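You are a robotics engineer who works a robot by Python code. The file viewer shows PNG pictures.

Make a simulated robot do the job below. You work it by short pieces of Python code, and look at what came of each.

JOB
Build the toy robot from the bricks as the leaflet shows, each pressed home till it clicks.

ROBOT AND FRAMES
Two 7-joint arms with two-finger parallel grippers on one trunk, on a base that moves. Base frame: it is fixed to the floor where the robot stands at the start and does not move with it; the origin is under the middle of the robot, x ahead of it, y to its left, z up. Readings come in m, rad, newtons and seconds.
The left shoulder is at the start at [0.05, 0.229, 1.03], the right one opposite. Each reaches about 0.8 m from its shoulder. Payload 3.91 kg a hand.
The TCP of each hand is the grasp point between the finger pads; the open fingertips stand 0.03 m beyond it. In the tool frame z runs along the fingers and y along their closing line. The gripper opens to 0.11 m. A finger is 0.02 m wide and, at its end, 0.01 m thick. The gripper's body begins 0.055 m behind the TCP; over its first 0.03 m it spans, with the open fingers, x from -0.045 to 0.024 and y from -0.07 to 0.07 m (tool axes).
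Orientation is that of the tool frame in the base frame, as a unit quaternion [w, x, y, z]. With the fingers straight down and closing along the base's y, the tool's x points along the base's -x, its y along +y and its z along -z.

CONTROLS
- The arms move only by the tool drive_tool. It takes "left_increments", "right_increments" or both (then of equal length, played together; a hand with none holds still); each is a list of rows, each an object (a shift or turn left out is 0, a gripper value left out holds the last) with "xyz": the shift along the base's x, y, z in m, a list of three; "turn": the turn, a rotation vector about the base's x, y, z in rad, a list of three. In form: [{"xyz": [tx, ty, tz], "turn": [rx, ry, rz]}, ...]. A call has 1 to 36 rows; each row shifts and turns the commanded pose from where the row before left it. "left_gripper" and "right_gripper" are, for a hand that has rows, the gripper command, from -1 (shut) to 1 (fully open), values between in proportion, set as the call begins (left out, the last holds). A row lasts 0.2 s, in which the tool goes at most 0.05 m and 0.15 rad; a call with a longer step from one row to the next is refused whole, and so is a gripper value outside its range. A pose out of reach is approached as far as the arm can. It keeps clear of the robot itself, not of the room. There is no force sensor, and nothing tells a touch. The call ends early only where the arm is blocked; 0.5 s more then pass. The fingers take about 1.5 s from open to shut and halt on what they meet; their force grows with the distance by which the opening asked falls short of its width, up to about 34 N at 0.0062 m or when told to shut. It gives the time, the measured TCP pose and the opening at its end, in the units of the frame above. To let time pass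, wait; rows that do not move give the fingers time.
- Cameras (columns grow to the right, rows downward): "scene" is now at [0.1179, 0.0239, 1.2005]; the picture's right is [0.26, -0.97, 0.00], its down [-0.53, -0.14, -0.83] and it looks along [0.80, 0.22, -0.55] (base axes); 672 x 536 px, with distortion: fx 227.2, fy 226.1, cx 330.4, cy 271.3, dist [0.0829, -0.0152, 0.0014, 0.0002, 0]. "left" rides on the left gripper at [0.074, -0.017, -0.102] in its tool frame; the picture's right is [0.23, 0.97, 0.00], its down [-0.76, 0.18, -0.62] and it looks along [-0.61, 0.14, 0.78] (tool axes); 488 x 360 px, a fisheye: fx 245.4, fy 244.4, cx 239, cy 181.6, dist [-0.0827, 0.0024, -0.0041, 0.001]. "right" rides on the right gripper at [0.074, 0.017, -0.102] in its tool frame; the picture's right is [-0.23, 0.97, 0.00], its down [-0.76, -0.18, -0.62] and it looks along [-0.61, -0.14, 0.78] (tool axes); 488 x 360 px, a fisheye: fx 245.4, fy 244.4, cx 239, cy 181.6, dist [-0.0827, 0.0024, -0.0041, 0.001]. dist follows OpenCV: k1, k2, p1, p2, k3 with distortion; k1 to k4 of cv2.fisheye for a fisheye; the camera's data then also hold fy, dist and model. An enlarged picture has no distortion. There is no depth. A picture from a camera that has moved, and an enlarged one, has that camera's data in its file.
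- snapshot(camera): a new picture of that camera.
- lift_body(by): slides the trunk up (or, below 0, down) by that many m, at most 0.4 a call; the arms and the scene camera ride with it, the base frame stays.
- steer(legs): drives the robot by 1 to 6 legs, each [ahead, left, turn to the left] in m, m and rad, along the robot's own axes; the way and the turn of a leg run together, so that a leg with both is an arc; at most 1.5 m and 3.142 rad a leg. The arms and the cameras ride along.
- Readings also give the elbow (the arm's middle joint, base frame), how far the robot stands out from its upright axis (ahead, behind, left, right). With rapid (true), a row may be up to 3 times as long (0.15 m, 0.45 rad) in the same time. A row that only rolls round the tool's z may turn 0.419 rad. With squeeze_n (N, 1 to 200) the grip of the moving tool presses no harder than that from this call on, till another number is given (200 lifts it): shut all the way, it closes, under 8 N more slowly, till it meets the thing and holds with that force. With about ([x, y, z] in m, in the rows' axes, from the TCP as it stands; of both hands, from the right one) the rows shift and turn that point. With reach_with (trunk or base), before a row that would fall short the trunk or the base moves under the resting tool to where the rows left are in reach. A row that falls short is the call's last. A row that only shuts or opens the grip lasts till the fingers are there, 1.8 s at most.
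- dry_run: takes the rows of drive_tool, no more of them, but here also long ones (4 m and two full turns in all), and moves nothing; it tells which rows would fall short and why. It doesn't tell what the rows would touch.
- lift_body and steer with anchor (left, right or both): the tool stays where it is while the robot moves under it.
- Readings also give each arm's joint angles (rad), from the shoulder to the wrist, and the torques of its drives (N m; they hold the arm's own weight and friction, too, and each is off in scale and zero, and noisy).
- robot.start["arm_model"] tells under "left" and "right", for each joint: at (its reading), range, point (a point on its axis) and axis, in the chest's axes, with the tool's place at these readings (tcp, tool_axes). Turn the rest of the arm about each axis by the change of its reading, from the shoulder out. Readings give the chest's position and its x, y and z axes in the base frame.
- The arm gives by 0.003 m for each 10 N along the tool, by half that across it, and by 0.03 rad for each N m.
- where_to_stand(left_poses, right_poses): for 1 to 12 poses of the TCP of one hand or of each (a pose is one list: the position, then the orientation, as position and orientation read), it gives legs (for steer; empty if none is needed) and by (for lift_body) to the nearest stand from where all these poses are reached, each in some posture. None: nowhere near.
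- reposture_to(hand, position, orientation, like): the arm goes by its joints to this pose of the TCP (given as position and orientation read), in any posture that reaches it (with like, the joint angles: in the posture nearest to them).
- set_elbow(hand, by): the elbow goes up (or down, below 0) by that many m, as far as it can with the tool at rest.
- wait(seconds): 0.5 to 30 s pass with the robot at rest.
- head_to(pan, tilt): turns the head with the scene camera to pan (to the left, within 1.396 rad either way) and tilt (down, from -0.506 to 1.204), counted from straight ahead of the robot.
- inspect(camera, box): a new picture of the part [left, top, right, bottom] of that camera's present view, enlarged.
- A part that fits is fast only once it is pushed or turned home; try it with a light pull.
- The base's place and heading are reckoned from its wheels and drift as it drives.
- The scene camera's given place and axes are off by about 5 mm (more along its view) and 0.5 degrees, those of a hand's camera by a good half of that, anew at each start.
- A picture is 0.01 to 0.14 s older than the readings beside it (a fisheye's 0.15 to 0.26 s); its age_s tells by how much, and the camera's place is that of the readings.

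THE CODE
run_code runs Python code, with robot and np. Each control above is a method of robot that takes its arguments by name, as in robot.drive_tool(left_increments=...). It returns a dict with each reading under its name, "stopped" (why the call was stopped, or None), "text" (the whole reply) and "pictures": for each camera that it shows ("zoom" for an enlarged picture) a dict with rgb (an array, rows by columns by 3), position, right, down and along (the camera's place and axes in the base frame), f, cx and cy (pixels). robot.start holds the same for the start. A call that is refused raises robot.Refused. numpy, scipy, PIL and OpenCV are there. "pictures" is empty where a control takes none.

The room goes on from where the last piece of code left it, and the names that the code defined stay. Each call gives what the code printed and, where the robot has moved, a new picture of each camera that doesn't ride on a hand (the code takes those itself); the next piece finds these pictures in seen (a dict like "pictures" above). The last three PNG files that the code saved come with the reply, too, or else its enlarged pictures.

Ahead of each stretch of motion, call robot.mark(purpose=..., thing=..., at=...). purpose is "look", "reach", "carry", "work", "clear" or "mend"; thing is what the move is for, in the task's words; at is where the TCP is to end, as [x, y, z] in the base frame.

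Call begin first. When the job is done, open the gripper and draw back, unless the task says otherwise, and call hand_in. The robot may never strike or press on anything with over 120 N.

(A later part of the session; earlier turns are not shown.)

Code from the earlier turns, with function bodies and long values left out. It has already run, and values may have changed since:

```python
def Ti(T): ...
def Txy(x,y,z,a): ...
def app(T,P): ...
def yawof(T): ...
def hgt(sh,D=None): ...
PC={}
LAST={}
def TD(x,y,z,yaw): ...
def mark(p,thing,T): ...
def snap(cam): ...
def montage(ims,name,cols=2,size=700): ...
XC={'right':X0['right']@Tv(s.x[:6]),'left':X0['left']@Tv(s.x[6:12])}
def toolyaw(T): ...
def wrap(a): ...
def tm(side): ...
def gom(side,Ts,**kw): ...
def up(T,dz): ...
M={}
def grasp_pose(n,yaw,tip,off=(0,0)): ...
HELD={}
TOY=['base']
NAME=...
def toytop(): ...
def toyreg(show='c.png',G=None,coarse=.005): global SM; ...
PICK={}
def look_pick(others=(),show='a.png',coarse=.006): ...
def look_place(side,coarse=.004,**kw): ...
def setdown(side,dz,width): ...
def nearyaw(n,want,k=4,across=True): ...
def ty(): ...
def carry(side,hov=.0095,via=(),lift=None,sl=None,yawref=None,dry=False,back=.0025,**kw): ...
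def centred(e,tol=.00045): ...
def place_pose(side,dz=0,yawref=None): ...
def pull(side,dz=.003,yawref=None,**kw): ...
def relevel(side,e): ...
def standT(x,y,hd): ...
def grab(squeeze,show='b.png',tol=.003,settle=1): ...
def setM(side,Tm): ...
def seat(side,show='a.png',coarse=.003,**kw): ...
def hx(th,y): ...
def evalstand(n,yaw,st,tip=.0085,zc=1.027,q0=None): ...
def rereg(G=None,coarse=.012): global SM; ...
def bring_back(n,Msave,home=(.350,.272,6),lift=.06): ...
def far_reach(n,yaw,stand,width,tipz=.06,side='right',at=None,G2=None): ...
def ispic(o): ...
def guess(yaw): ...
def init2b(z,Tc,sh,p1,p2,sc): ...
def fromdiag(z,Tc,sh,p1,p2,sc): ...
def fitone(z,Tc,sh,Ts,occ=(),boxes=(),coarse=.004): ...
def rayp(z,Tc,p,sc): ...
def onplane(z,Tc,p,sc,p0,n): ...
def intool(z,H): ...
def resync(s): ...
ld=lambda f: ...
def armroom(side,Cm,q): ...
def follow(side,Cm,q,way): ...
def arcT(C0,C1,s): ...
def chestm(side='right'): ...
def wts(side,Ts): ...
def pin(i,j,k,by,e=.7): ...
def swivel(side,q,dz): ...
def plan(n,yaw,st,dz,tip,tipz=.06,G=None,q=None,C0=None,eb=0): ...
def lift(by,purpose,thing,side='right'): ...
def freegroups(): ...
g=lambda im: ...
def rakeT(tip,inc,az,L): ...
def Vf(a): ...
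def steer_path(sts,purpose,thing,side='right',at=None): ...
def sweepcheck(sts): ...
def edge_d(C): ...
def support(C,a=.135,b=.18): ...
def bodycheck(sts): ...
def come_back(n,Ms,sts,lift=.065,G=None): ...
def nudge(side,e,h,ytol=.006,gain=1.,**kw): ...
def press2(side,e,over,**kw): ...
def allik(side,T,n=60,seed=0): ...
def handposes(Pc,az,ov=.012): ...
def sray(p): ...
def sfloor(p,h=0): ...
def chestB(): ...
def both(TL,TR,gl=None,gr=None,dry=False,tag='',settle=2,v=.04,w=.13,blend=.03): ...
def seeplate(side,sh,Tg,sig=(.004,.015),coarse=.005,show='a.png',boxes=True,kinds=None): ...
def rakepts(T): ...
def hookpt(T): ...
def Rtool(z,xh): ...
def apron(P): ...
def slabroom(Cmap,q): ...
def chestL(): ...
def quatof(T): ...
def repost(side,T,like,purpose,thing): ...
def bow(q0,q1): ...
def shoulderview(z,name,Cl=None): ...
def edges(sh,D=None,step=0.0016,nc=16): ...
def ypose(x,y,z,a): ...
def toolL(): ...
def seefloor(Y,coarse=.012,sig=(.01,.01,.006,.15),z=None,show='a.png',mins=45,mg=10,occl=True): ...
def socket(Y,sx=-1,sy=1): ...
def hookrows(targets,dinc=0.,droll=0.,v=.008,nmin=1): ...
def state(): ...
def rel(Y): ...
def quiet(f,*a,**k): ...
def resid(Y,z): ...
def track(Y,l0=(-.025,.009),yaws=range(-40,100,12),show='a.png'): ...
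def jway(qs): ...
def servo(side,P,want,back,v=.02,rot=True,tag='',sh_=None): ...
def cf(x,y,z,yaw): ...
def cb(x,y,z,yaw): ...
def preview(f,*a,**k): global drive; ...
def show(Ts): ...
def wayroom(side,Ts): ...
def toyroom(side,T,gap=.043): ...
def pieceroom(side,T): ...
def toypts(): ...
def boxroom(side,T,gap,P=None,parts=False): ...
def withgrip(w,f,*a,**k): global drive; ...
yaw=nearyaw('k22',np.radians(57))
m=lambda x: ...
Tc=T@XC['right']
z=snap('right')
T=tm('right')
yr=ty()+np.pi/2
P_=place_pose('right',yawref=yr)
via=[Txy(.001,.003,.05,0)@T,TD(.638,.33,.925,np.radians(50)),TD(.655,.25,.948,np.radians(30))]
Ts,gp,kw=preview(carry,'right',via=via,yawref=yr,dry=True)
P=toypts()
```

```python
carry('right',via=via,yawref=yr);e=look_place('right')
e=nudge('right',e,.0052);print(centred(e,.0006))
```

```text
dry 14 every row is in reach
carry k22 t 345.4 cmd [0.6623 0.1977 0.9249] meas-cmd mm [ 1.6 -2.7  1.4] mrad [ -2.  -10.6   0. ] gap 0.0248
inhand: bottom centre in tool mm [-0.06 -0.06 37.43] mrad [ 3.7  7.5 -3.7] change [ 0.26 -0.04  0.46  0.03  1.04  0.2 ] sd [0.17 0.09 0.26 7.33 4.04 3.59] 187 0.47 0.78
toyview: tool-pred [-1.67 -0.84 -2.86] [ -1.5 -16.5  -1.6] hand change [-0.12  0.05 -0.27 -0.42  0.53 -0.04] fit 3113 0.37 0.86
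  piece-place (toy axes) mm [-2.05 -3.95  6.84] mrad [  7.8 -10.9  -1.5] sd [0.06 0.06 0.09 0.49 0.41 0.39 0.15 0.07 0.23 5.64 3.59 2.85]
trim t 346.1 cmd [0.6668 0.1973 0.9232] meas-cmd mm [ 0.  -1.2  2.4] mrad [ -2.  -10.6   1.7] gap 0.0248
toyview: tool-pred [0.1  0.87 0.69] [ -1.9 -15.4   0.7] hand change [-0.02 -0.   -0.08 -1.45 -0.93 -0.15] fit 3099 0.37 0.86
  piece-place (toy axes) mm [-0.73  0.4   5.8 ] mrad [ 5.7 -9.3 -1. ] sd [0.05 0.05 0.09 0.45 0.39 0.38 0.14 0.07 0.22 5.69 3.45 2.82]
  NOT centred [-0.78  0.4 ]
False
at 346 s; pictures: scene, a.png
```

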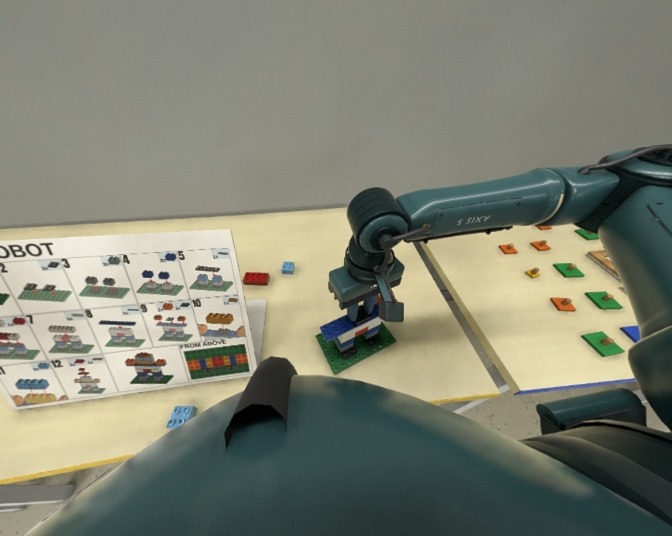

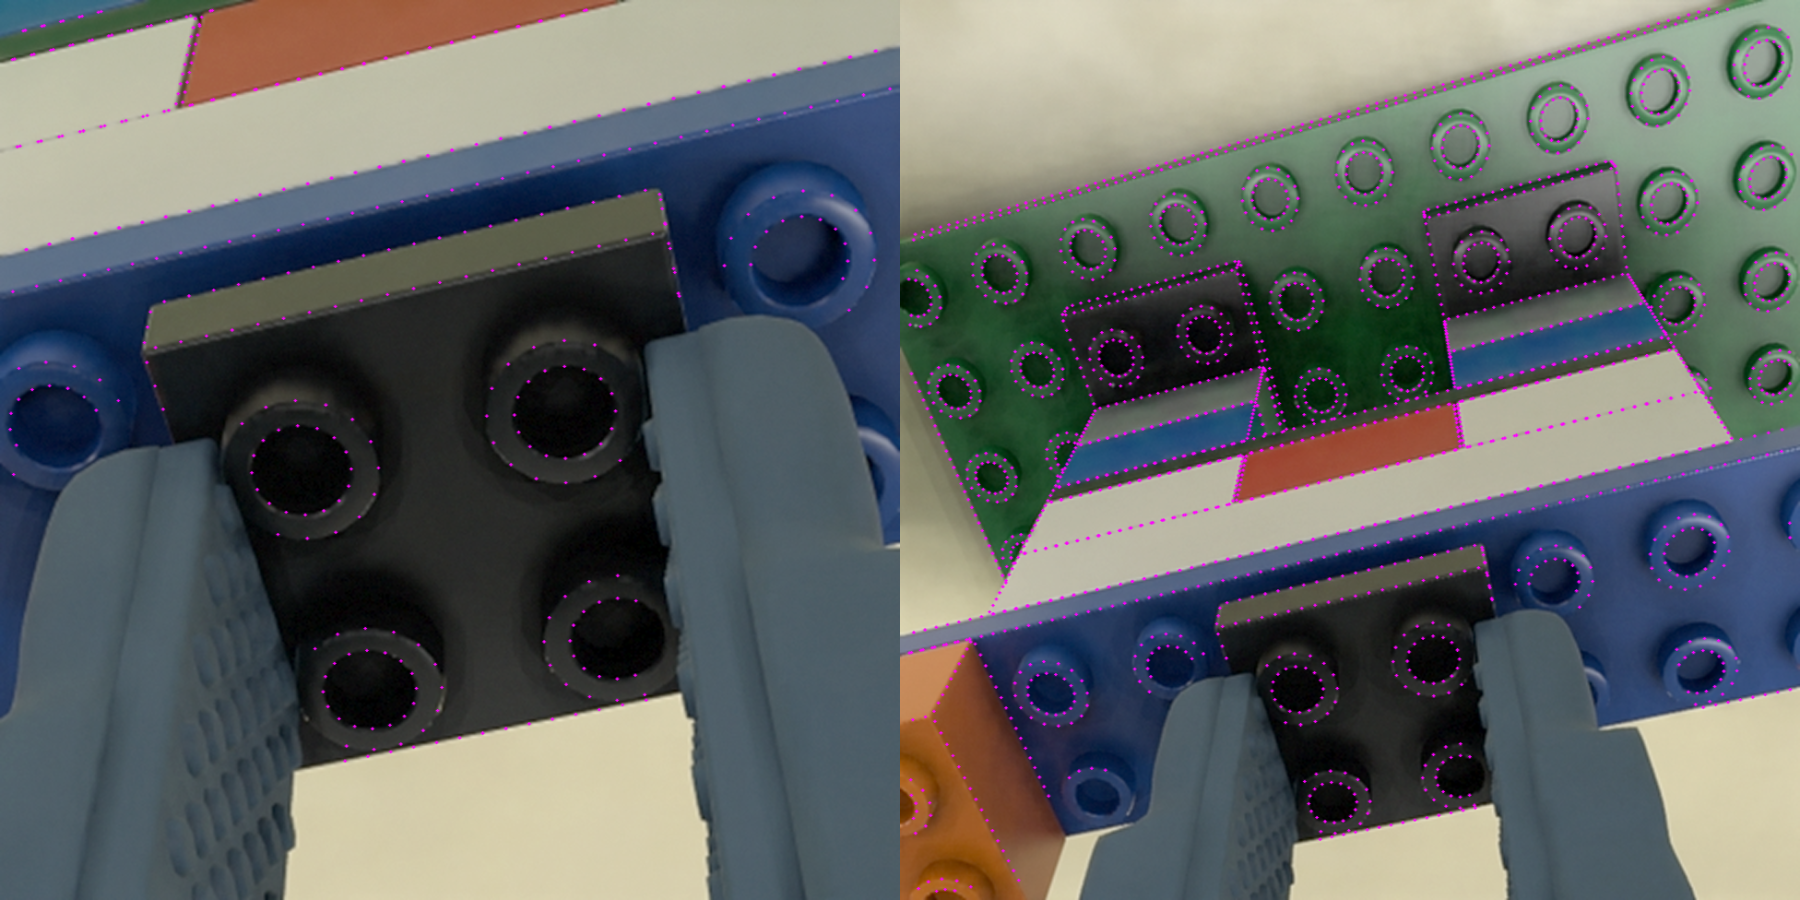

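```python
e=nudge('right',e,.0052)
if centred(e,.0006): e=press2('right',e,.0072)
```

```text
trim t 346.8 cmd [0.6667 0.1964 0.9226] meas-cmd mm [-0.4 -1.4  0.7] mrad [ -2.  -10.6   1. ] gap 0.0248
toyview: tool-pred [0.26 0.46 0.04] [ -1.5 -16.2  -0.5] hand change [ 0.01 -0.    0.   -0.58 -0.15  0.53] fit 3085 0.36 0.85
  piece-place (toy axes) mm [-0.28  0.43  5.25] mrad [ 6.4 -8.7 -1. ] sd [0.05 0.05 0.09 0.46 0.39 0.38 0.14 0.07 0.22 5.63 3.42 2.79]
  centred [-0.33  0.43]
press t 348.1 cmd [0.6665 0.1961 0.9102] meas-cmd mm [0.8 0.2 8.4] mrad [ -3.6 -12.9   1.6] gap 0.0248
  force (15.5, array([-1.1, -2.9, 17.3]))
toyview: tool-pred [-0.42 -0.18 -0.86] [-3.2 -0.5 15. ] hand change [ 0.28 -0.09  0.52 -3.16 -3.77 -1.48] fit 987 0.62 0.68
  piece-place (toy axes) mm [-0.16 -0.39  1.16] mrad [ 1.1  8.7 13.5] sd [0.1  0.08 0.26 0.76 0.8  1.25 0.14 0.07 0.22 5.51 3.43 2.8 ]
at 348 s; pictures: scene, a.png
```

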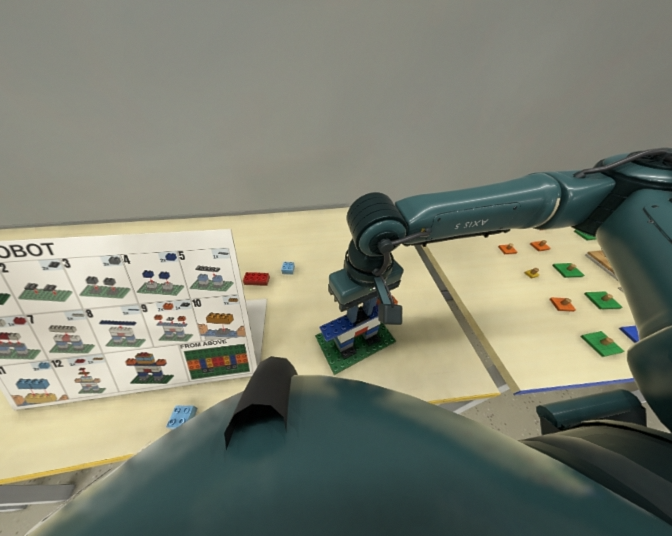

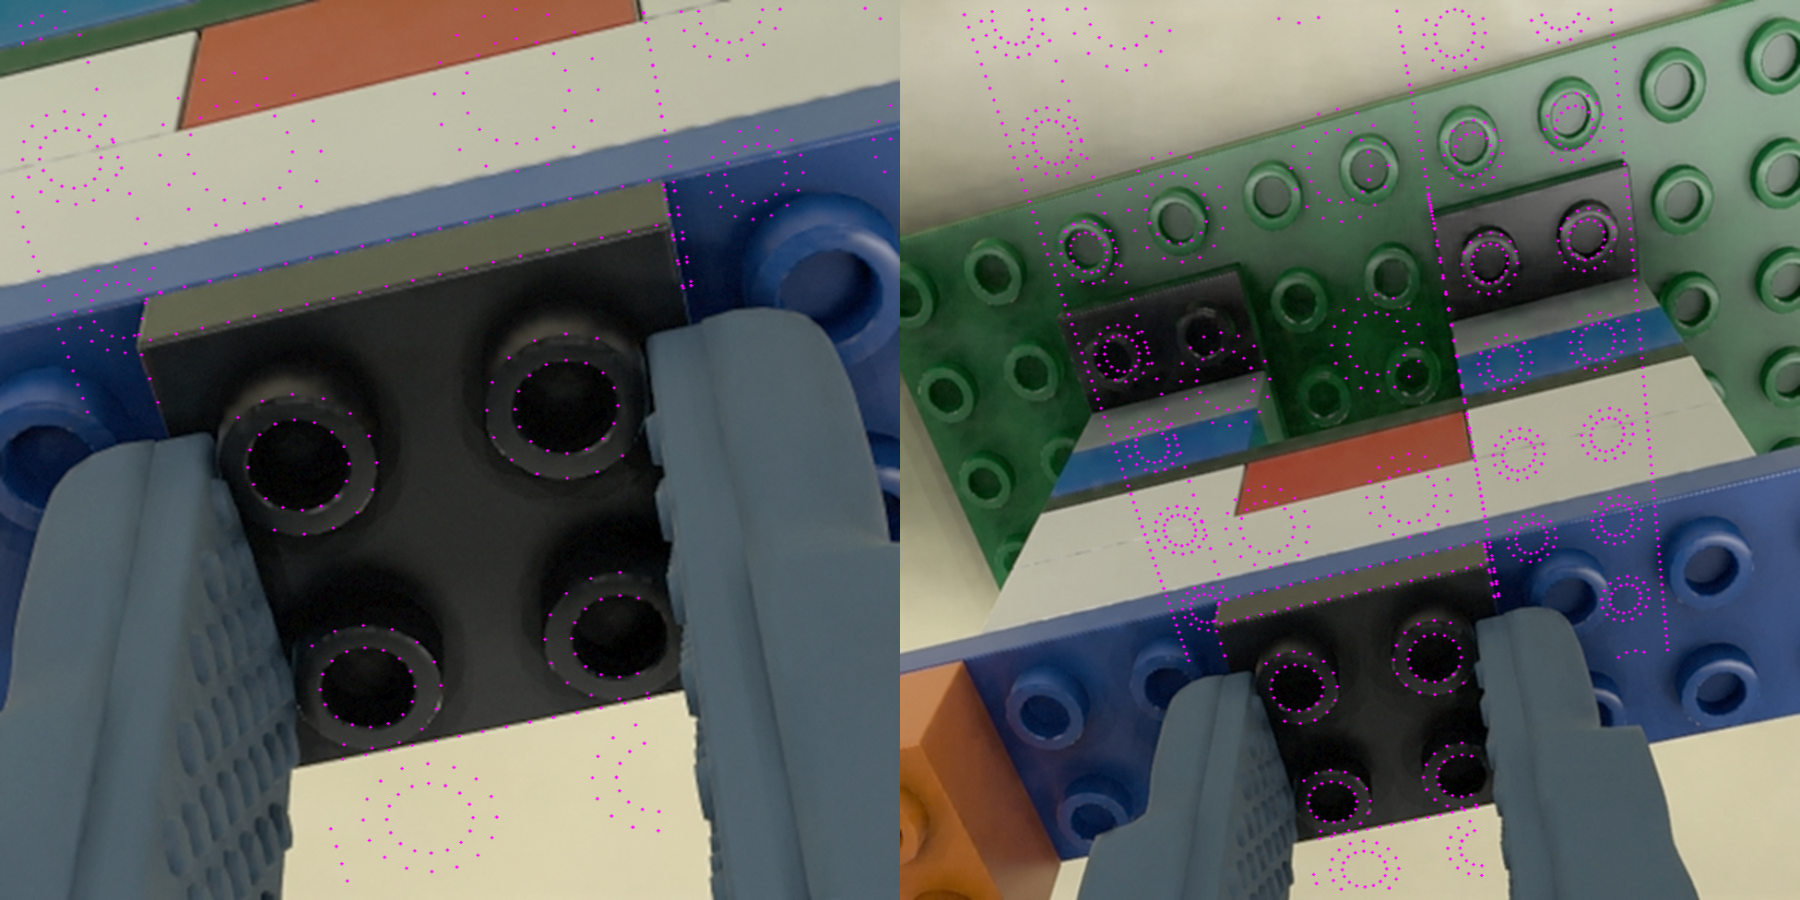

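```python
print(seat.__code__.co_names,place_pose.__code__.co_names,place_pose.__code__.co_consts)
YREF={}
if '_pp' not in globals(): _pp=place_pose
def place_pose(side,dz=0,yawref=None): return _pp(side,dz,YREF.get(side) if yawref is None else yawref)
YREF['right']=yr
Tm,e,zz=seat('right')
```

```text
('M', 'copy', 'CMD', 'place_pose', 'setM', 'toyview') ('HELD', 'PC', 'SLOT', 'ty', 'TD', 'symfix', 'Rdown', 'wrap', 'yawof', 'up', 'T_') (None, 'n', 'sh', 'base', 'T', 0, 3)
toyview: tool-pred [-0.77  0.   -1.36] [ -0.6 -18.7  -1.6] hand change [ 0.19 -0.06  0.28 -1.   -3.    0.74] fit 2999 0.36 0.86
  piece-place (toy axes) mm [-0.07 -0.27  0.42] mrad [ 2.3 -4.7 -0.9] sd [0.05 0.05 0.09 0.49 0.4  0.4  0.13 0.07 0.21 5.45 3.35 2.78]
at 348 s; pictures: a.png
```

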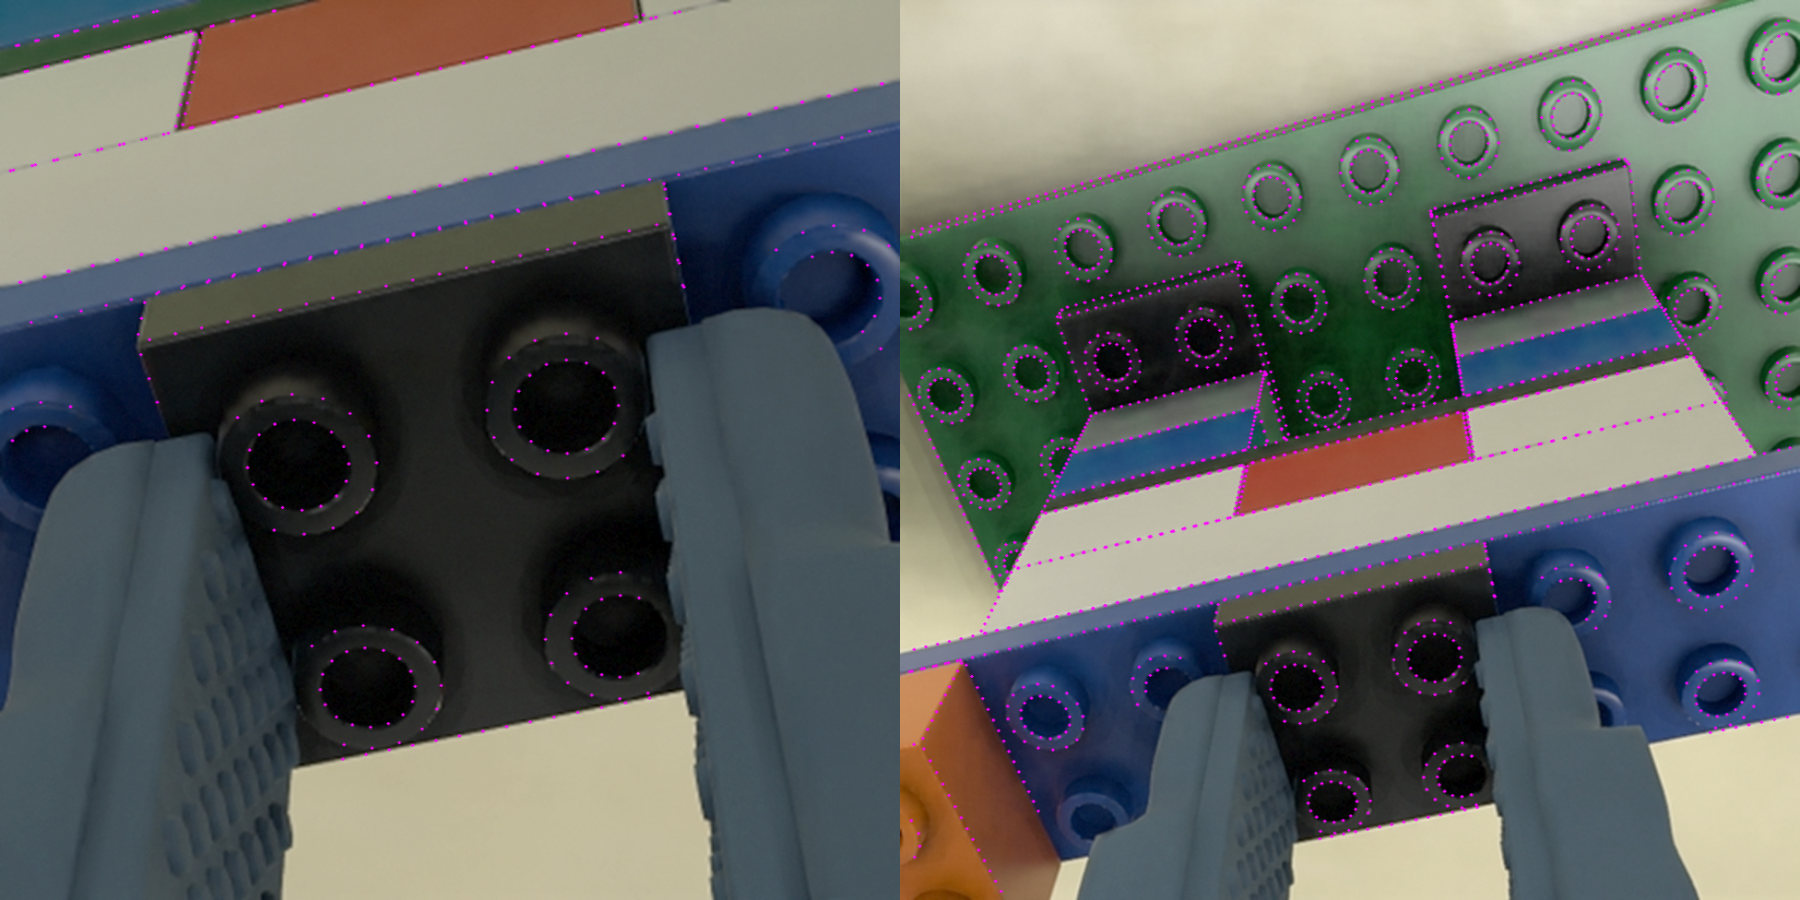

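```python
Ts,gp,kw=preview(pull,'right',dz=.003);show(Ts)
if max(abs(wrap(toolyaw(T)-toolyaw(tm('right')))) for T in Ts)<.003 and max(np.linalg.norm(T[:2,3]-tm('right')[:2,3]) for T in Ts)<.0005:
    e=pull('right',dz=.003)
```

```text
[0.6753 0.1947 0.9126] 21.8
[0.6753 0.1947 0.9173] 21.8
[0.6753 0.1947 0.9173] 21.8
[0.6753 0.1947 0.9173] 21.8
pull t 349.0 cmd [0.6665 0.1961 0.9196] meas-cmd mm [-0.2 -1.2  1.1] mrad [-2.4 -8.6  1.6] gap 0.0248
  force (-1.9, array([-0.2,  0.1, -1.9])) hand rose mm 2.1
toyview: tool-pred [-0.95 -0.03 -1.03] [ -0.5 -18.2  -0.7] hand change [ 0.05 -0.02  0.08 -0.8  -1.09  0.4 ] fit 2999 0.38 0.85
  piece-place (toy axes) mm [-0.08 -0.32  0.55] mrad [ 0.8 -3.6 -0.4] sd [0.05 0.05 0.09 0.49 0.4  0.4  0.13 0.07 0.21 5.42 3.35 2.79]
at 349 s; pictures: scene, a.png
```

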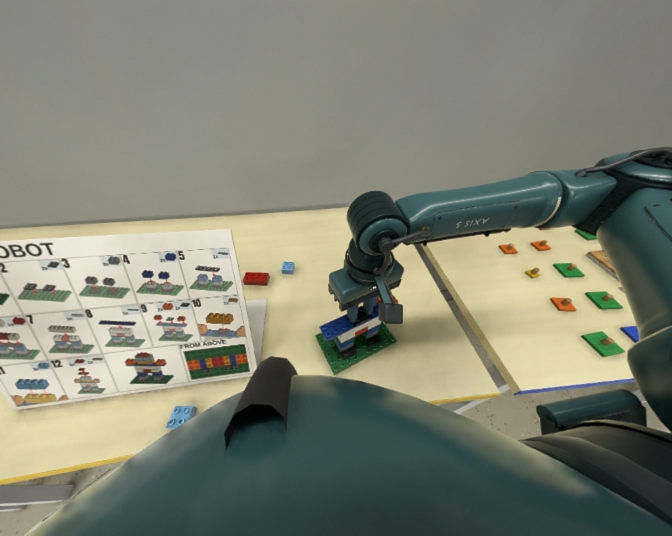

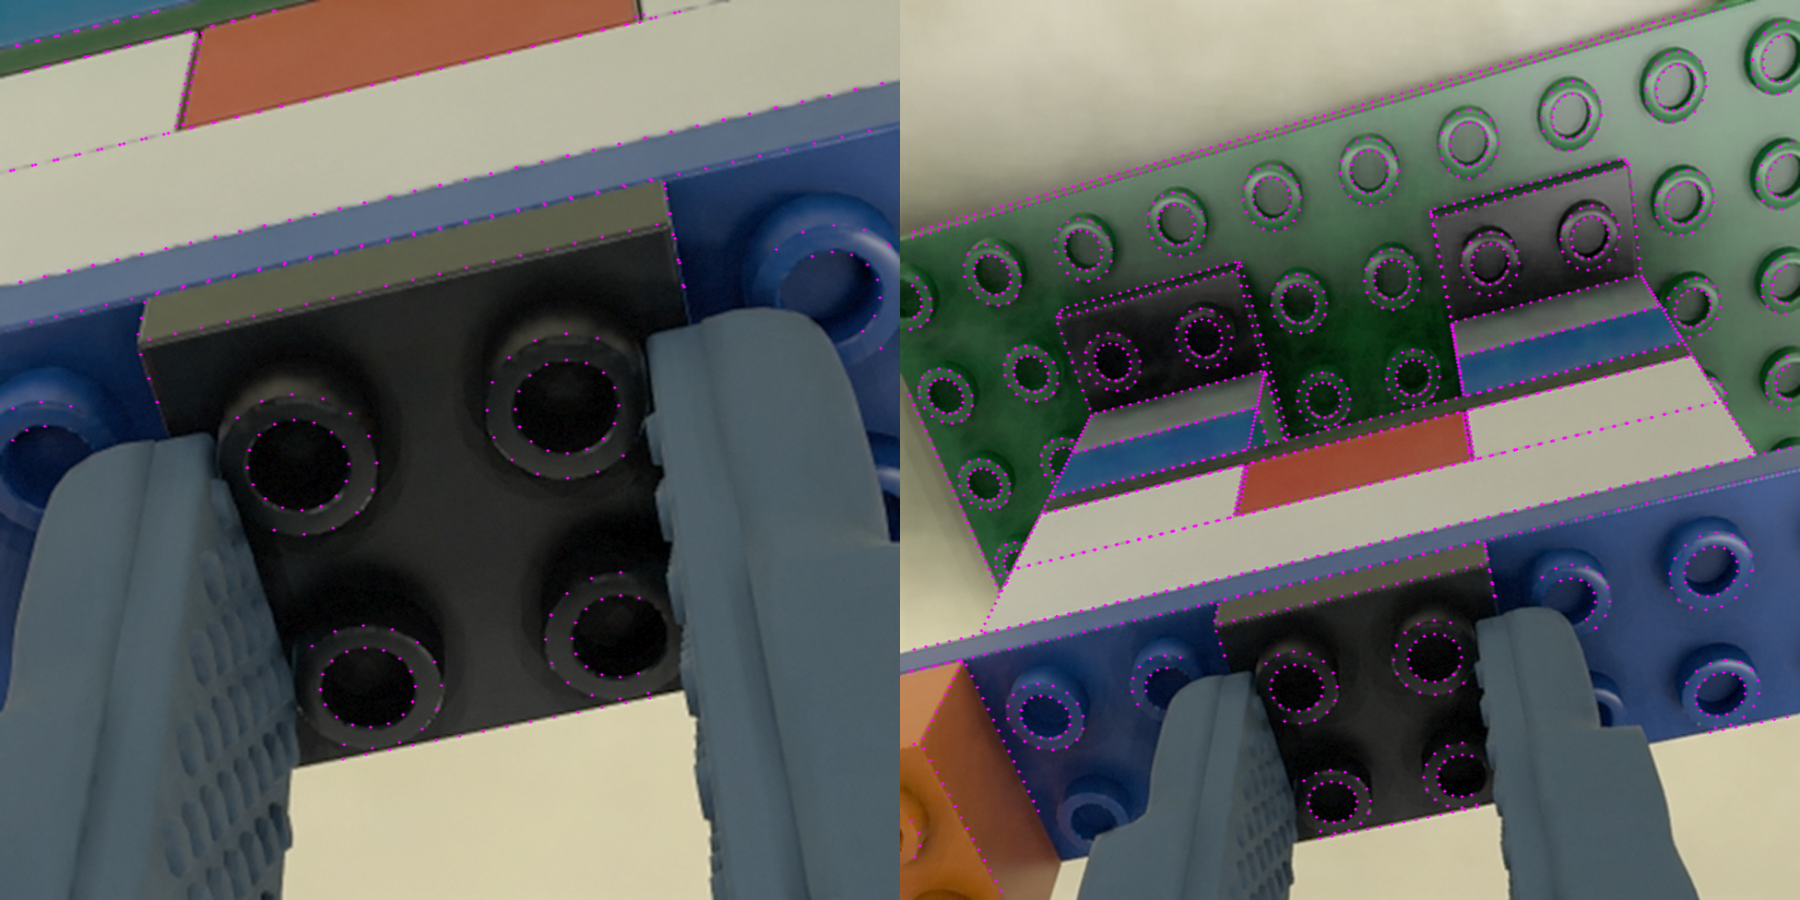

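```python
setdown('right',.0022,.043);YREF.clear()
def piecepts(names):
    P=[]
    for n in names:
        sh=PC[n]['sh'];a,b=sh[0]*.008,sh[1]*.008;h=hgt(sh)
        xs=np.linspace(-a,a,sh[0]*8+1);ys=np.linspace(-b,b,sh[1]*8+1)
        L=[[x,y,z] for x in xs for y in(-b,b) for z in(0,h/2,h)]+[[x,y,z] for x in(-a,a) for y in ys for z in(0,h/2,h)]+[[x,y,h] for x in xs[::2] for y in ys[::2]]
        L+=[[(i-(sh[0]-1)/2)*.016+.0046*np.cos(t),(j-(sh[1]-1)/2)*.016+.0046*np.sin(t),h+.0042] for i in range(sh[0]) for j in range(sh[1]) for t in np.arange(12)*np.pi/6]
        P.append(app(PC[n]['T'],np.array(L)))
    return np.vstack(P)
def farplan(n,yaw,tip,sts,tipz=.085,gap=.043,eb=0,verbose=True):
    G=grasp_pose(n,yaw,tip);H=up(G,tipz-tip);Cm=chestm();Cf=standT(*sts[-1]);Cf[2,3]=Cm[2,3];Th=Cm@Ti(Cf)@H
    q=np.array(LAST['right_joint angles']);T0=tm('right');U=up(T0,toytop()+.052-T0[2,3]);Mi=TD(*(.45*U[:2,3]+.55*Th[:2,3]),U[2,3],toolyaw(U)+.55*wrap(toolyaw(Th)-toolyaw(U)))
    qs,err=follow('right',Cm,q,[U,Mi,Th]);q1=qs[-1]
    if eb: q1=swivel('right',q1,eb)
    C=Cm;rs=[]
    for st in sts:
        N=standT(*st);N[2,3]=C[2,3];rs+=[armroom('right',arcT(C,N,s_),q1)[0] for s_ in np.linspace(0,1,13)];C=N
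    qd,err2=follow('right',Cf,q1,[G]);rd=[armroom('right',Cf,q_)[0] for q_ in qd]
    oth=[k for k in PC if k not in TOY and k!=n and not PC[k].get('held')]
    if verbose: print(n,round(np.degrees(yaw)),sts[-1],'ik',round(float(err),4),round(float(err2),4),'sweep',{k:round(float(min(r[k] for r in rs)),3) for k in rs[0]},'down',{k:round(float(min(r[k] for r in rd)),3) for k in rd[0]},'others',boxroom('right',G,gap,piecepts(oth)),'q',np.round(qd[-1],2),'home pose',np.round(Th[:3,3],3),round(np.degrees(toolyaw(Th))))
    return [U,Mi,Th],G
FAR=[(.29,.305,45),(.292,.358,74)]
for y_ in (-45,45,-135,135): farplan('or1',nearyaw('or1',np.radians(y_)),.0085,FAR)
bodycheck(FAR)
```

```text
set down t 349.6 cmd [0.6665 0.1961 0.9174] meas-cmd mm [0.2 0.2 2. ] mrad [ -2.  -10.6   1.6] gap 0.0248
open t 350.4 cmd [0.6665 0.1961 0.9174] meas-cmd mm [0.1 0.2 2.1] mrad [ -2.  -10.6   1.6] gap 0.0428
or1 -45 (0.292, 0.358, 74) ik 0.0 0.0 sweep {'upper': 0.067, 'fore': 0.063, 'wrist': 0.097, 'hand': 0.056} down {'upper': 0.051, 'fore': 0.046, 'wrist': 0.097, 'hand': 0.057} others 0.0 q [ 1.35  1.4  -1.71  1.49 -1.58  1.21 -0.96] home pose [ 0.8   -0.198  0.89 ] -112
or1 45 (0.292, 0.358, 74) ik 0.0 0.0 sweep {'upper': 0.067, 'fore': 0.063, 'wrist': 0.097, 'hand': 0.027} down {'upper': 0.051, 'fore': 0.046, 'wrist': 0.097, 'hand': 0.03} others 0.01 q [ 1.35  1.4  -1.7   1.49 -1.58  1.21 -2.53] home pose [ 0.8   -0.198  0.89 ] -22
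or1 -135 (0.292, 0.358, 74) ik 0.4066 0.3994 sweep {'upper': 0.114, 'fore': 0.083, 'wrist': 0.055, 'hand': 0.0} down {'upper': 0.073, 'fore': 0.069, 'wrist': 0.083, 'hand': 0.0} others 0.01 q [ 1.83  0.47 -2.55  2.49 -2.21  1.43 -2.98] home pose [ 0.8   -0.198  0.89 ] 158
or1 135 (0.292, 0.358, 74) ik 0.191 0.1604 sweep {'upper': 0.075, 'fore': -0.047, 'wrist': -0.044, 'hand': 0.001} down {'upper': 0.049, 'fore': -0.049, 'wrist': -0.044, 'hand': 0.001} others 0.0 q [ 1.81  1.22 -2.55  1.88 -2.21  0.88 -2.98] home pose [ 0.8   -0.198  0.89 ] 68
body room [[0.046, 0.034, 0.025, 0.019, 0.016, 0.016, 0.019], [0.019, 0.013, 0.01, 0.009, 0.01, 0.014, 0.02]]
at 350 s; pictures: scene
```

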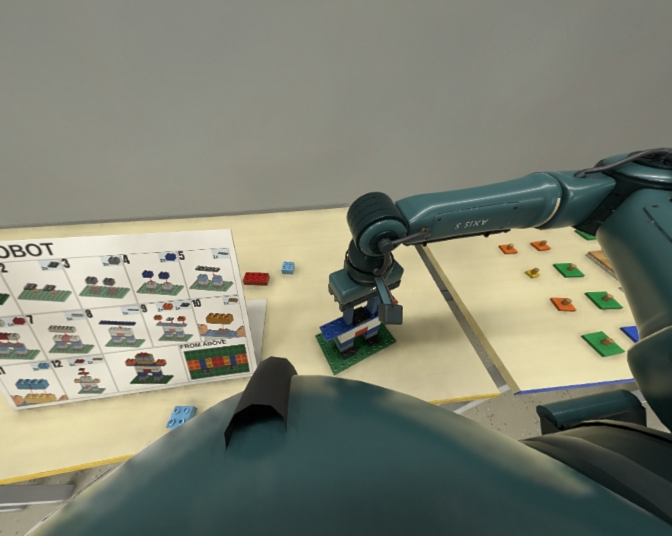

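```python
def far_go(n,yaw,tip,sts,tipz=.085,gap=.043):
    way,G=farplan(n,yaw,tip,sts,tipz,gap)
    Ts,gp,kw=preview(gom,'right',way);P=toypts();rm=[boxroom('right',T,LAST['right_finger_gap'],P) for T in Ts];print(rm)
    if min(rm[1:])<.011: raise RuntimeError('too near the build')
    r=gom('right',way,dry=True)
    if 'short' in r['text']: raise RuntimeError(r['text'])
    mark('reach',NAME[n],M['right']@G);gom('right',way,tag='stretch',settle=1)
    PICK.update(side='right',n=n,yaw=yaw,tip=tip,off=(0,0))
    print(LAST['right_joint angles'],LAST['right_elbow']);sweepcheck(sts);bodycheck(sts);return G
yaw=nearyaw('or1',np.radians(45));G=far_go('or1',yaw,.0085,FAR)
toyreg()
```

```text
or1 45 (0.292, 0.358, 74) ik 0.0 0.0 sweep {'upper': 0.067, 'fore': 0.063, 'wrist': 0.097, 'hand': 0.027} down {'upper': 0.051, 'fore': 0.046, 'wrist': 0.097, 'hand': 0.03} others 0.01 q [ 1.35  1.4  -1.7   1.49 -1.58  1.21 -2.53] home pose [ 0.8   -0.198  0.89 ] -22
[0.015, 0.022, 0.023, 0.022, 0.033, 0.065, 0.101, 0.133, 0.159, 0.186, 0.209, 0.229, 0.241, 0.241, 0.241]
dry 15 every row is in reach
stretch t 353.4 cmd [ 0.7942 -0.1956  0.8928] meas-cmd mm [-0.5 -3.4  1.3] mrad [-2.7 -3.5  5.7] gap 0.0428
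[1.396, 1.459, -1.525, 1.562, -1.593, 1.44, -2.536] [0.4998, -0.2437, 1.1219]
{'left': {'upper': 0.337, 'fore': 0.241, 'wrist': 0.199, 'hand': 0.163}, 'right': {'upper': 0.067, 'fore': 0.062, 'wrist': 0.097, 'hand': 0.028}} hand-toy 0.269 tips 0.085 end [0.9072 0.6002 0.891 ]
body room [[0.046, 0.034, 0.025, 0.019, 0.016, 0.016, 0.019], [0.019, 0.013, 0.01, 0.009, 0.01, 0.014, 0.02]]
scenereg [ 0.28 -0.9   0.04] [0.9 0.3 0.8] 825 0.24 0.98
toy moved [-0.16  0.33  2.01] 3837 0.67
at 353 s; pictures: scene, c.png
```

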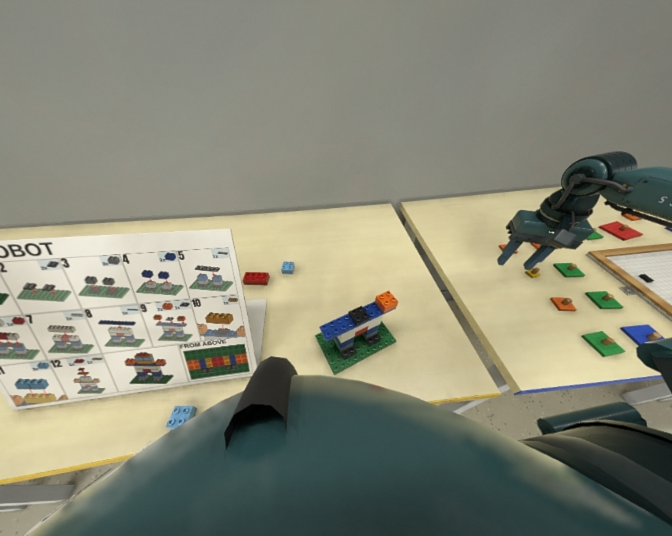

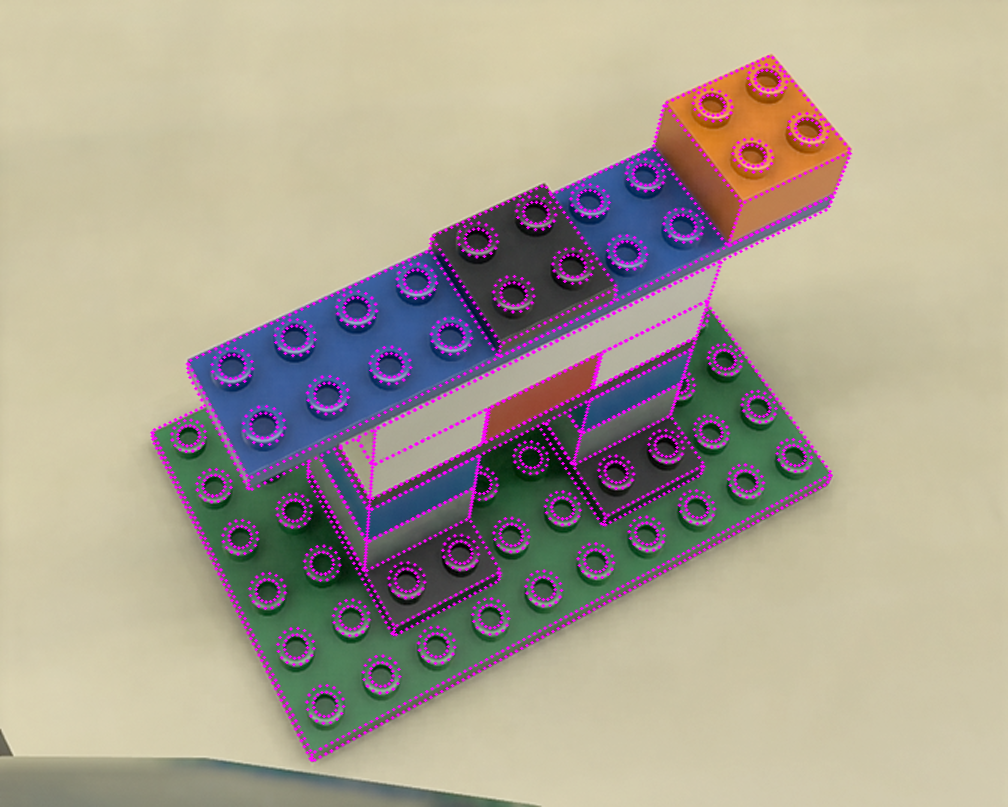

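```python
Msave=M['right'].copy()
FAR=[(.29,.305,45),(.295,.356,73)]
steer_path(FAR,'reach',NAME['or1'],at=M['right']@G)
print(tm('right')[:3,3],np.degrees(toolyaw(tm('right'))))
z=snap('right');montage([g(z['rgb'])],'b.png',cols=1,size=900)
look_pick(others=['yel'],coarse=.02)
print(tm('right')[:3,3],np.degrees(toolyaw(tm('right'))),chestm()[:3,3],np.degrees(yawof(chestm())))
```

```text
steer t 357.2 legs [[-0.031, 0.05, 0.666], [0.047, 0.022, 0.489]] chest [0.2843, 0.3545, 1.1318] 73.92 stopped None [array([ 3.1, -1.5,  0. ]), array([ 2.8, -0.9,  1.5])] gaps 0.063 0.0428
[0.9091 0.5935 0.8905] 44.26406724049491
locate: map-pred mm [-0.04  1.75  0.94] mrad [ 3.6 -1.9 -6. ] sd [0.13 0.18 0.18 1.86 1.51 0.77] 1066 0.59 0.74 tips above table 85.9
[0.9091 0.5952 0.8914] 43.917860522215214 [0.2944 0.3571 1.1283] 73.55779203628617
at 357 s; pictures: scene, b.png, a.png
```

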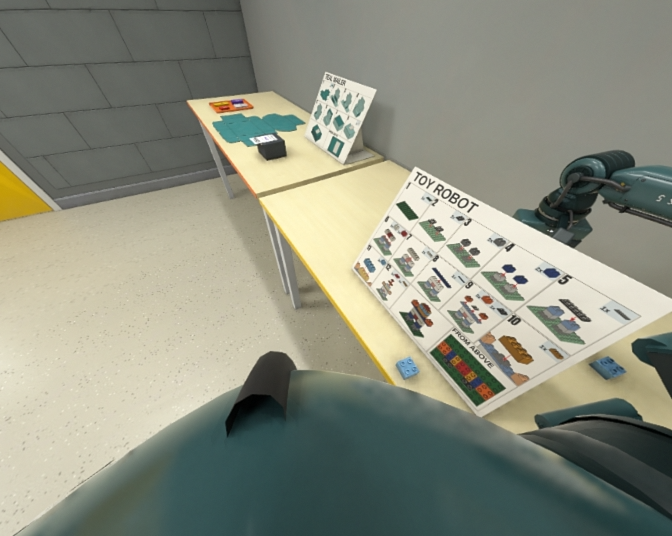

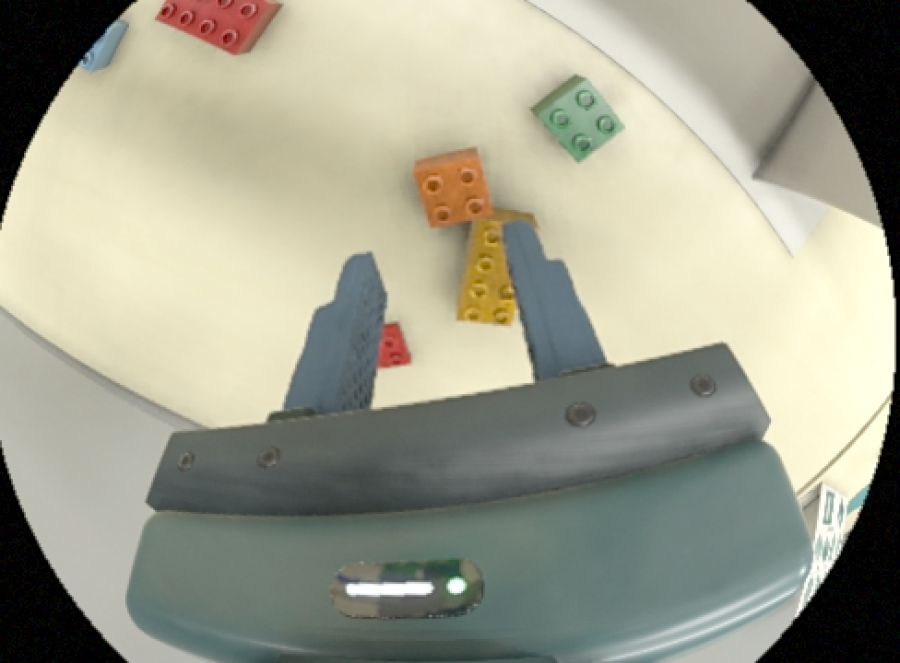

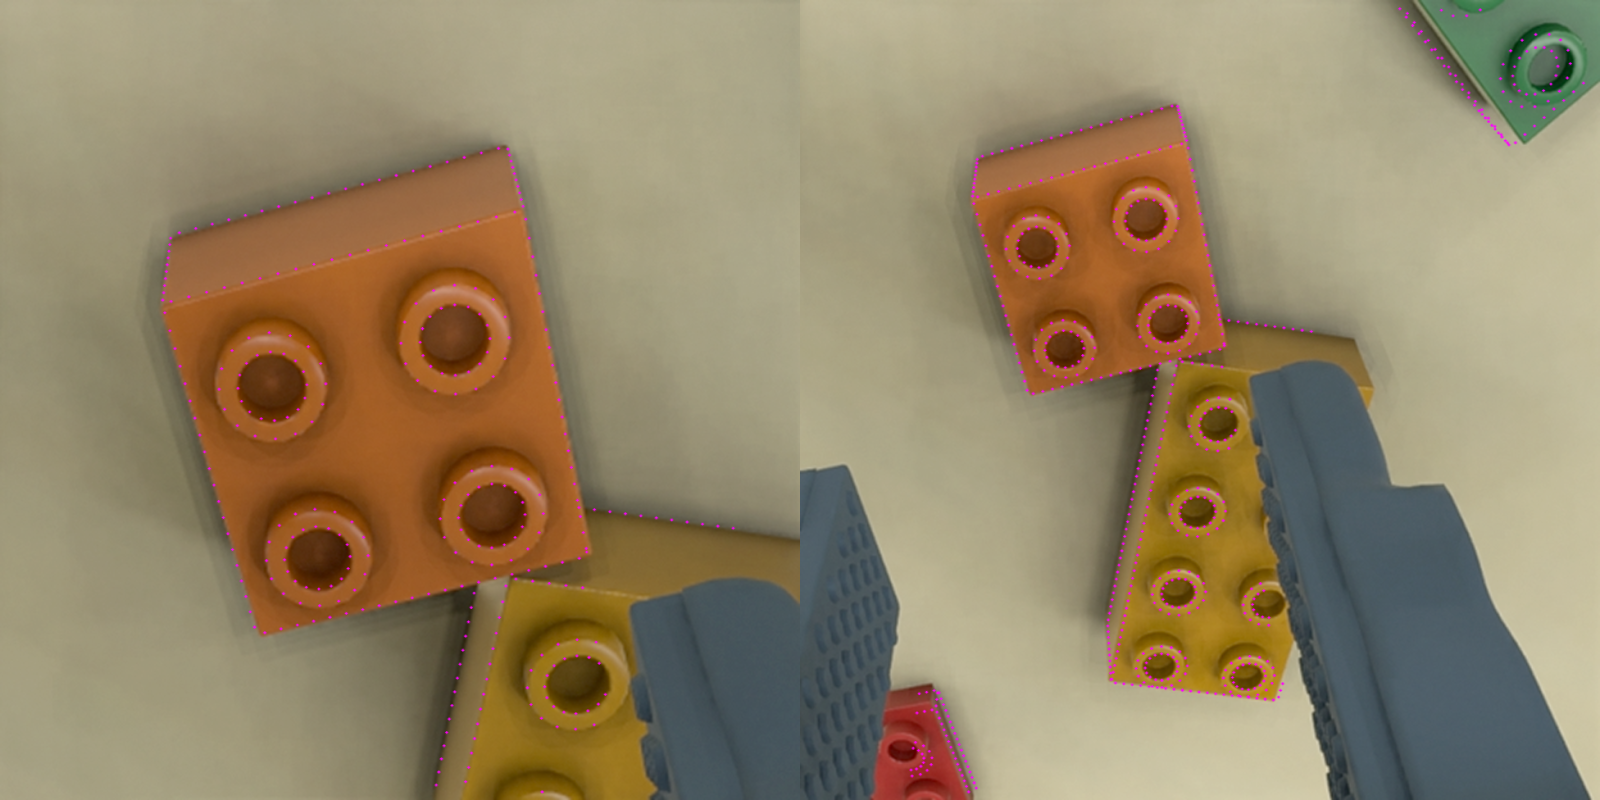

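```python
G=grasp_pose('or1',yaw,.0085);wayroom('right',[G])
print(boxroom('right',G,.043,piecepts(['yel','green','redpl'])))
grab(30)
```

```text
ik err 0.0 {'upper': 0.051, 'fore': 0.046, 'wrist': 0.098, 'hand': 0.033} end q [ 1.27  1.38 -1.61  1.49 -1.6   1.23 -2.53] toy room 0.291
0.01
down t 359.0 cmd [0.8944 0.6024 0.8154] meas-cmd mm [ 2.8 -0.7  0.6] mrad [-3.2 -7.8 13.7] gap 0.0428
locate: map-pred mm [ 0.59 -0.83  0.78] mrad [  0.8  -0.1 -15.1] sd [0.09 0.05 0.14 2.01 2.01 1.74] 291 0.28 0.89 tips above table 9.3
  off in tool axes [ 0.2 -1.  -0.8]
close t 360.1 cmd [0.8944 0.6024 0.8154] meas-cmd mm [ 1.8 -1.4  2. ] mrad [-3.3 -7.8 28.8] gap 0.0305
inhand: bottom centre in tool mm [ 0.19  0.05 37.92] mrad [-7.   2.9 -1.3] change [ -0.36  -0.95   1.36   7.01   2.89 -13.86] sd [0.11 0.1  0.16 3.91 2.58 2.59] 237 0.34 0.86
at 360 s; pictures: scene, b.png
```

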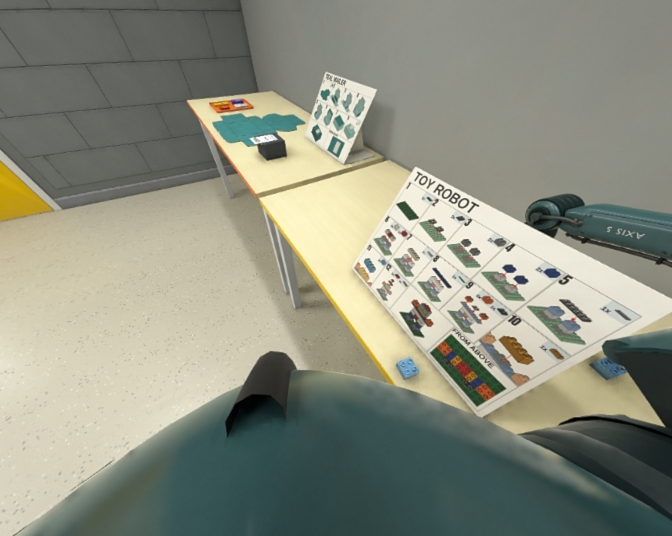

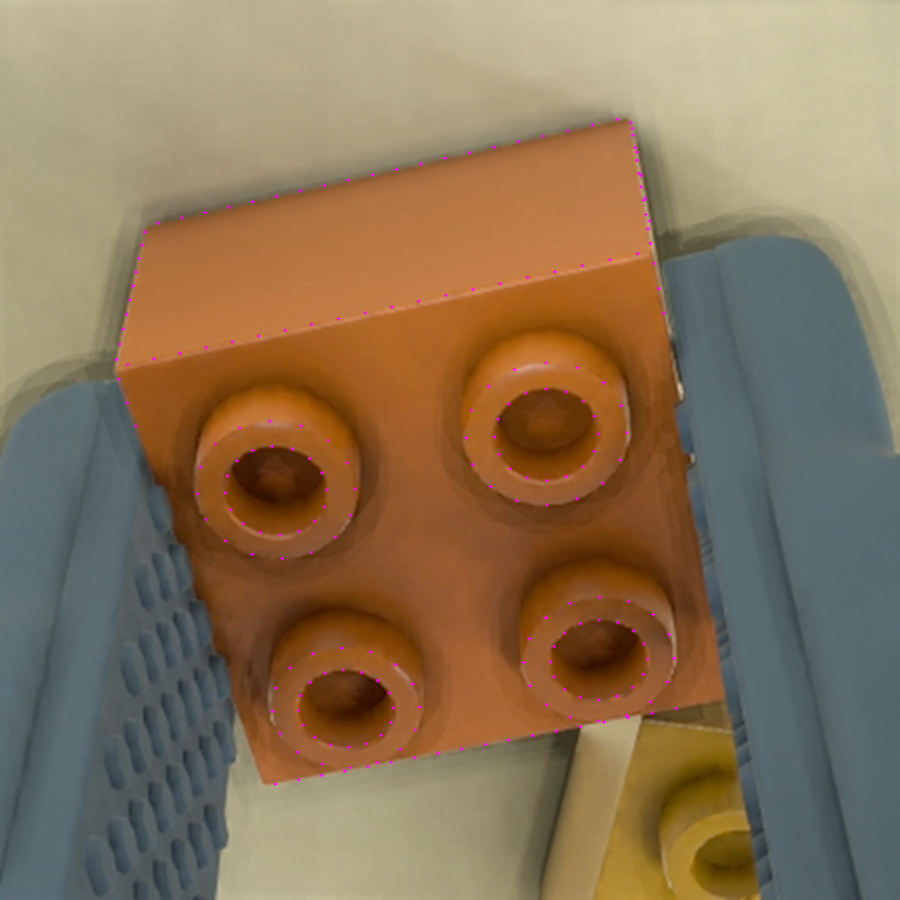

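```python
BACK=[(.29,.305,45),(.342,.272,6)]
vs=come_back('or1',Msave,BACK,G=[['lb1','red24'],list(TOY)])
print(chestm()[:3,3],np.degrees(yawof(chestm())),tm('right')[:3,3],np.degrees(toolyaw(tm('right'))))
for yr in (ty(),ty()+np.pi/2):
    T=tm('right');P_=place_pose('right',yawref=yr);print(P_[:3,3],np.degrees(toolyaw(P_)))
    via=[TD(.76,-.04,.93,toolyaw(T)),TD(.69,.15,.965,toolyaw(T)+.7*wrap(yr-toolyaw(T)))]
    Ts,gp,kw=preview(carry,'right',via=via,yawref=yr,dry=True);wayroom('right',Ts);P=toypts()
    print([round(float(pieceroom('right',T)),3) for T in Ts]);print([boxroom('right',T,.031,P) for T in Ts])
show(Ts)
```

```text
lift t 361.4 cmd [0.8944 0.6024 0.8804] meas-cmd mm [4.  0.  3.3] mrad [-3.3 -7.8 28.8] gap 0.0305
steer t 365.1 legs [[-0.047, -0.023, -0.498], [0.033, -0.053, -0.681]] chest [0.3326, 0.2721, 1.1318] 6.75 stopped None [array([ 0.4, -3.4, -0.9]), array([ 0.9, -3.8,  1.5])] gaps 0.063 0.0305
scenereg [-2.98 -0.64 -2.65] [-0.1 -5.2 -2.9] 4731 0.37 0.91
  map shift at table [-0.4 -1.7  0. ] -2.9
[0.3416 0.2727 1.1283] 6.179660122686595 [ 0.8014 -0.1989  0.8781] -23.520609938739597
[0.6521 0.2538 0.9152] -67.90648174885213
  ik err 0.0 {'upper': 0.392, 'fore': 0.163, 'wrist': 0.143, 'hand': 0.101} end q [ 1.47  0.46 -1.53  2.21 -1.64  1.62 -0.11] toy room 0.022
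[0.293, 0.26, 0.227, 0.195, 0.162, 0.128, 0.095, 0.061, 0.03, 0.018, 0.024, 0.026, 0.036, 0.036, 0.031, 0.014, 0.009, 0.007, 0.005, 0.005, 0.005]
[0.223, 0.196, 0.173, 0.154, 0.14, 0.12, 0.092, 0.062, 0.034, 0.026, 0.032, 0.034, 0.044, 0.046, 0.039, 0.022, 0.017, 0.015, 0.013, 0.013, 0.013]
[0.6523 0.2541 0.9152] 22.093518251147874
  ik err 0.0 {'upper': 0.391, 'fore': 0.163, 'wrist': 0.143, 'hand': 0.097} end q [ 1.46  0.46 -1.52  2.21 -1.65  1.63 -1.68] toy room 0.012
[0.293, 0.26, 0.227, 0.195, 0.162, 0.128, 0.094, 0.061, 0.03, 0.018, 0.024, 0.025, 0.036, 0.036, 0.031, 0.014, 0.009, 0.006, 0.005, 0.005, 0.005]
[0.223, 0.196, 0.173, 0.154, 0.14, 0.119, 0.088, 0.056, 0.028, 0.026, 0.032, 0.033, 0.042, 0.043, 0.039, 0.022, 0.017, 0.015, 0.013, 0.013, 0.013]
[ 0.7972 -0.1829  0.8833] -23.5
[ 0.7889 -0.151   0.8937] -23.5
[ 0.7806 -0.1191  0.9041] -23.5
[ 0.7723 -0.0872  0.9146] -23.5
[ 0.764  -0.0552  0.925 ] -23.5
[ 0.7538 -0.0232  0.9331] -20.7
[0.742  0.0088 0.939 ] -15.3
[0.7303 0.0407 0.9449] -9.9
[0.7185 0.0727 0.9508] -4.5
[0.7067 0.1047 0.9567] 0.8
[0.6949 0.1367 0.9625] 6.2
[0.6812 0.1684 0.964 ] 10.7
[0.6663 0.1995 0.9622] 14.6
[0.6515 0.2307 0.9605] 18.4
[0.6394 0.2589 0.9506] 22.0
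[0.6425 0.2582 0.9337] 22.1
[0.6461 0.2567 0.9288] 22.1
[0.6481 0.2558 0.9261] 22.1
[0.649  0.2554 0.9247] 22.1
[0.649  0.2554 0.9247] 22.1
[0.649  0.2554 0.9247] 22.1
at 365 s; pictures: scene, 1110_zoom.png, 1111_zoom.png
```

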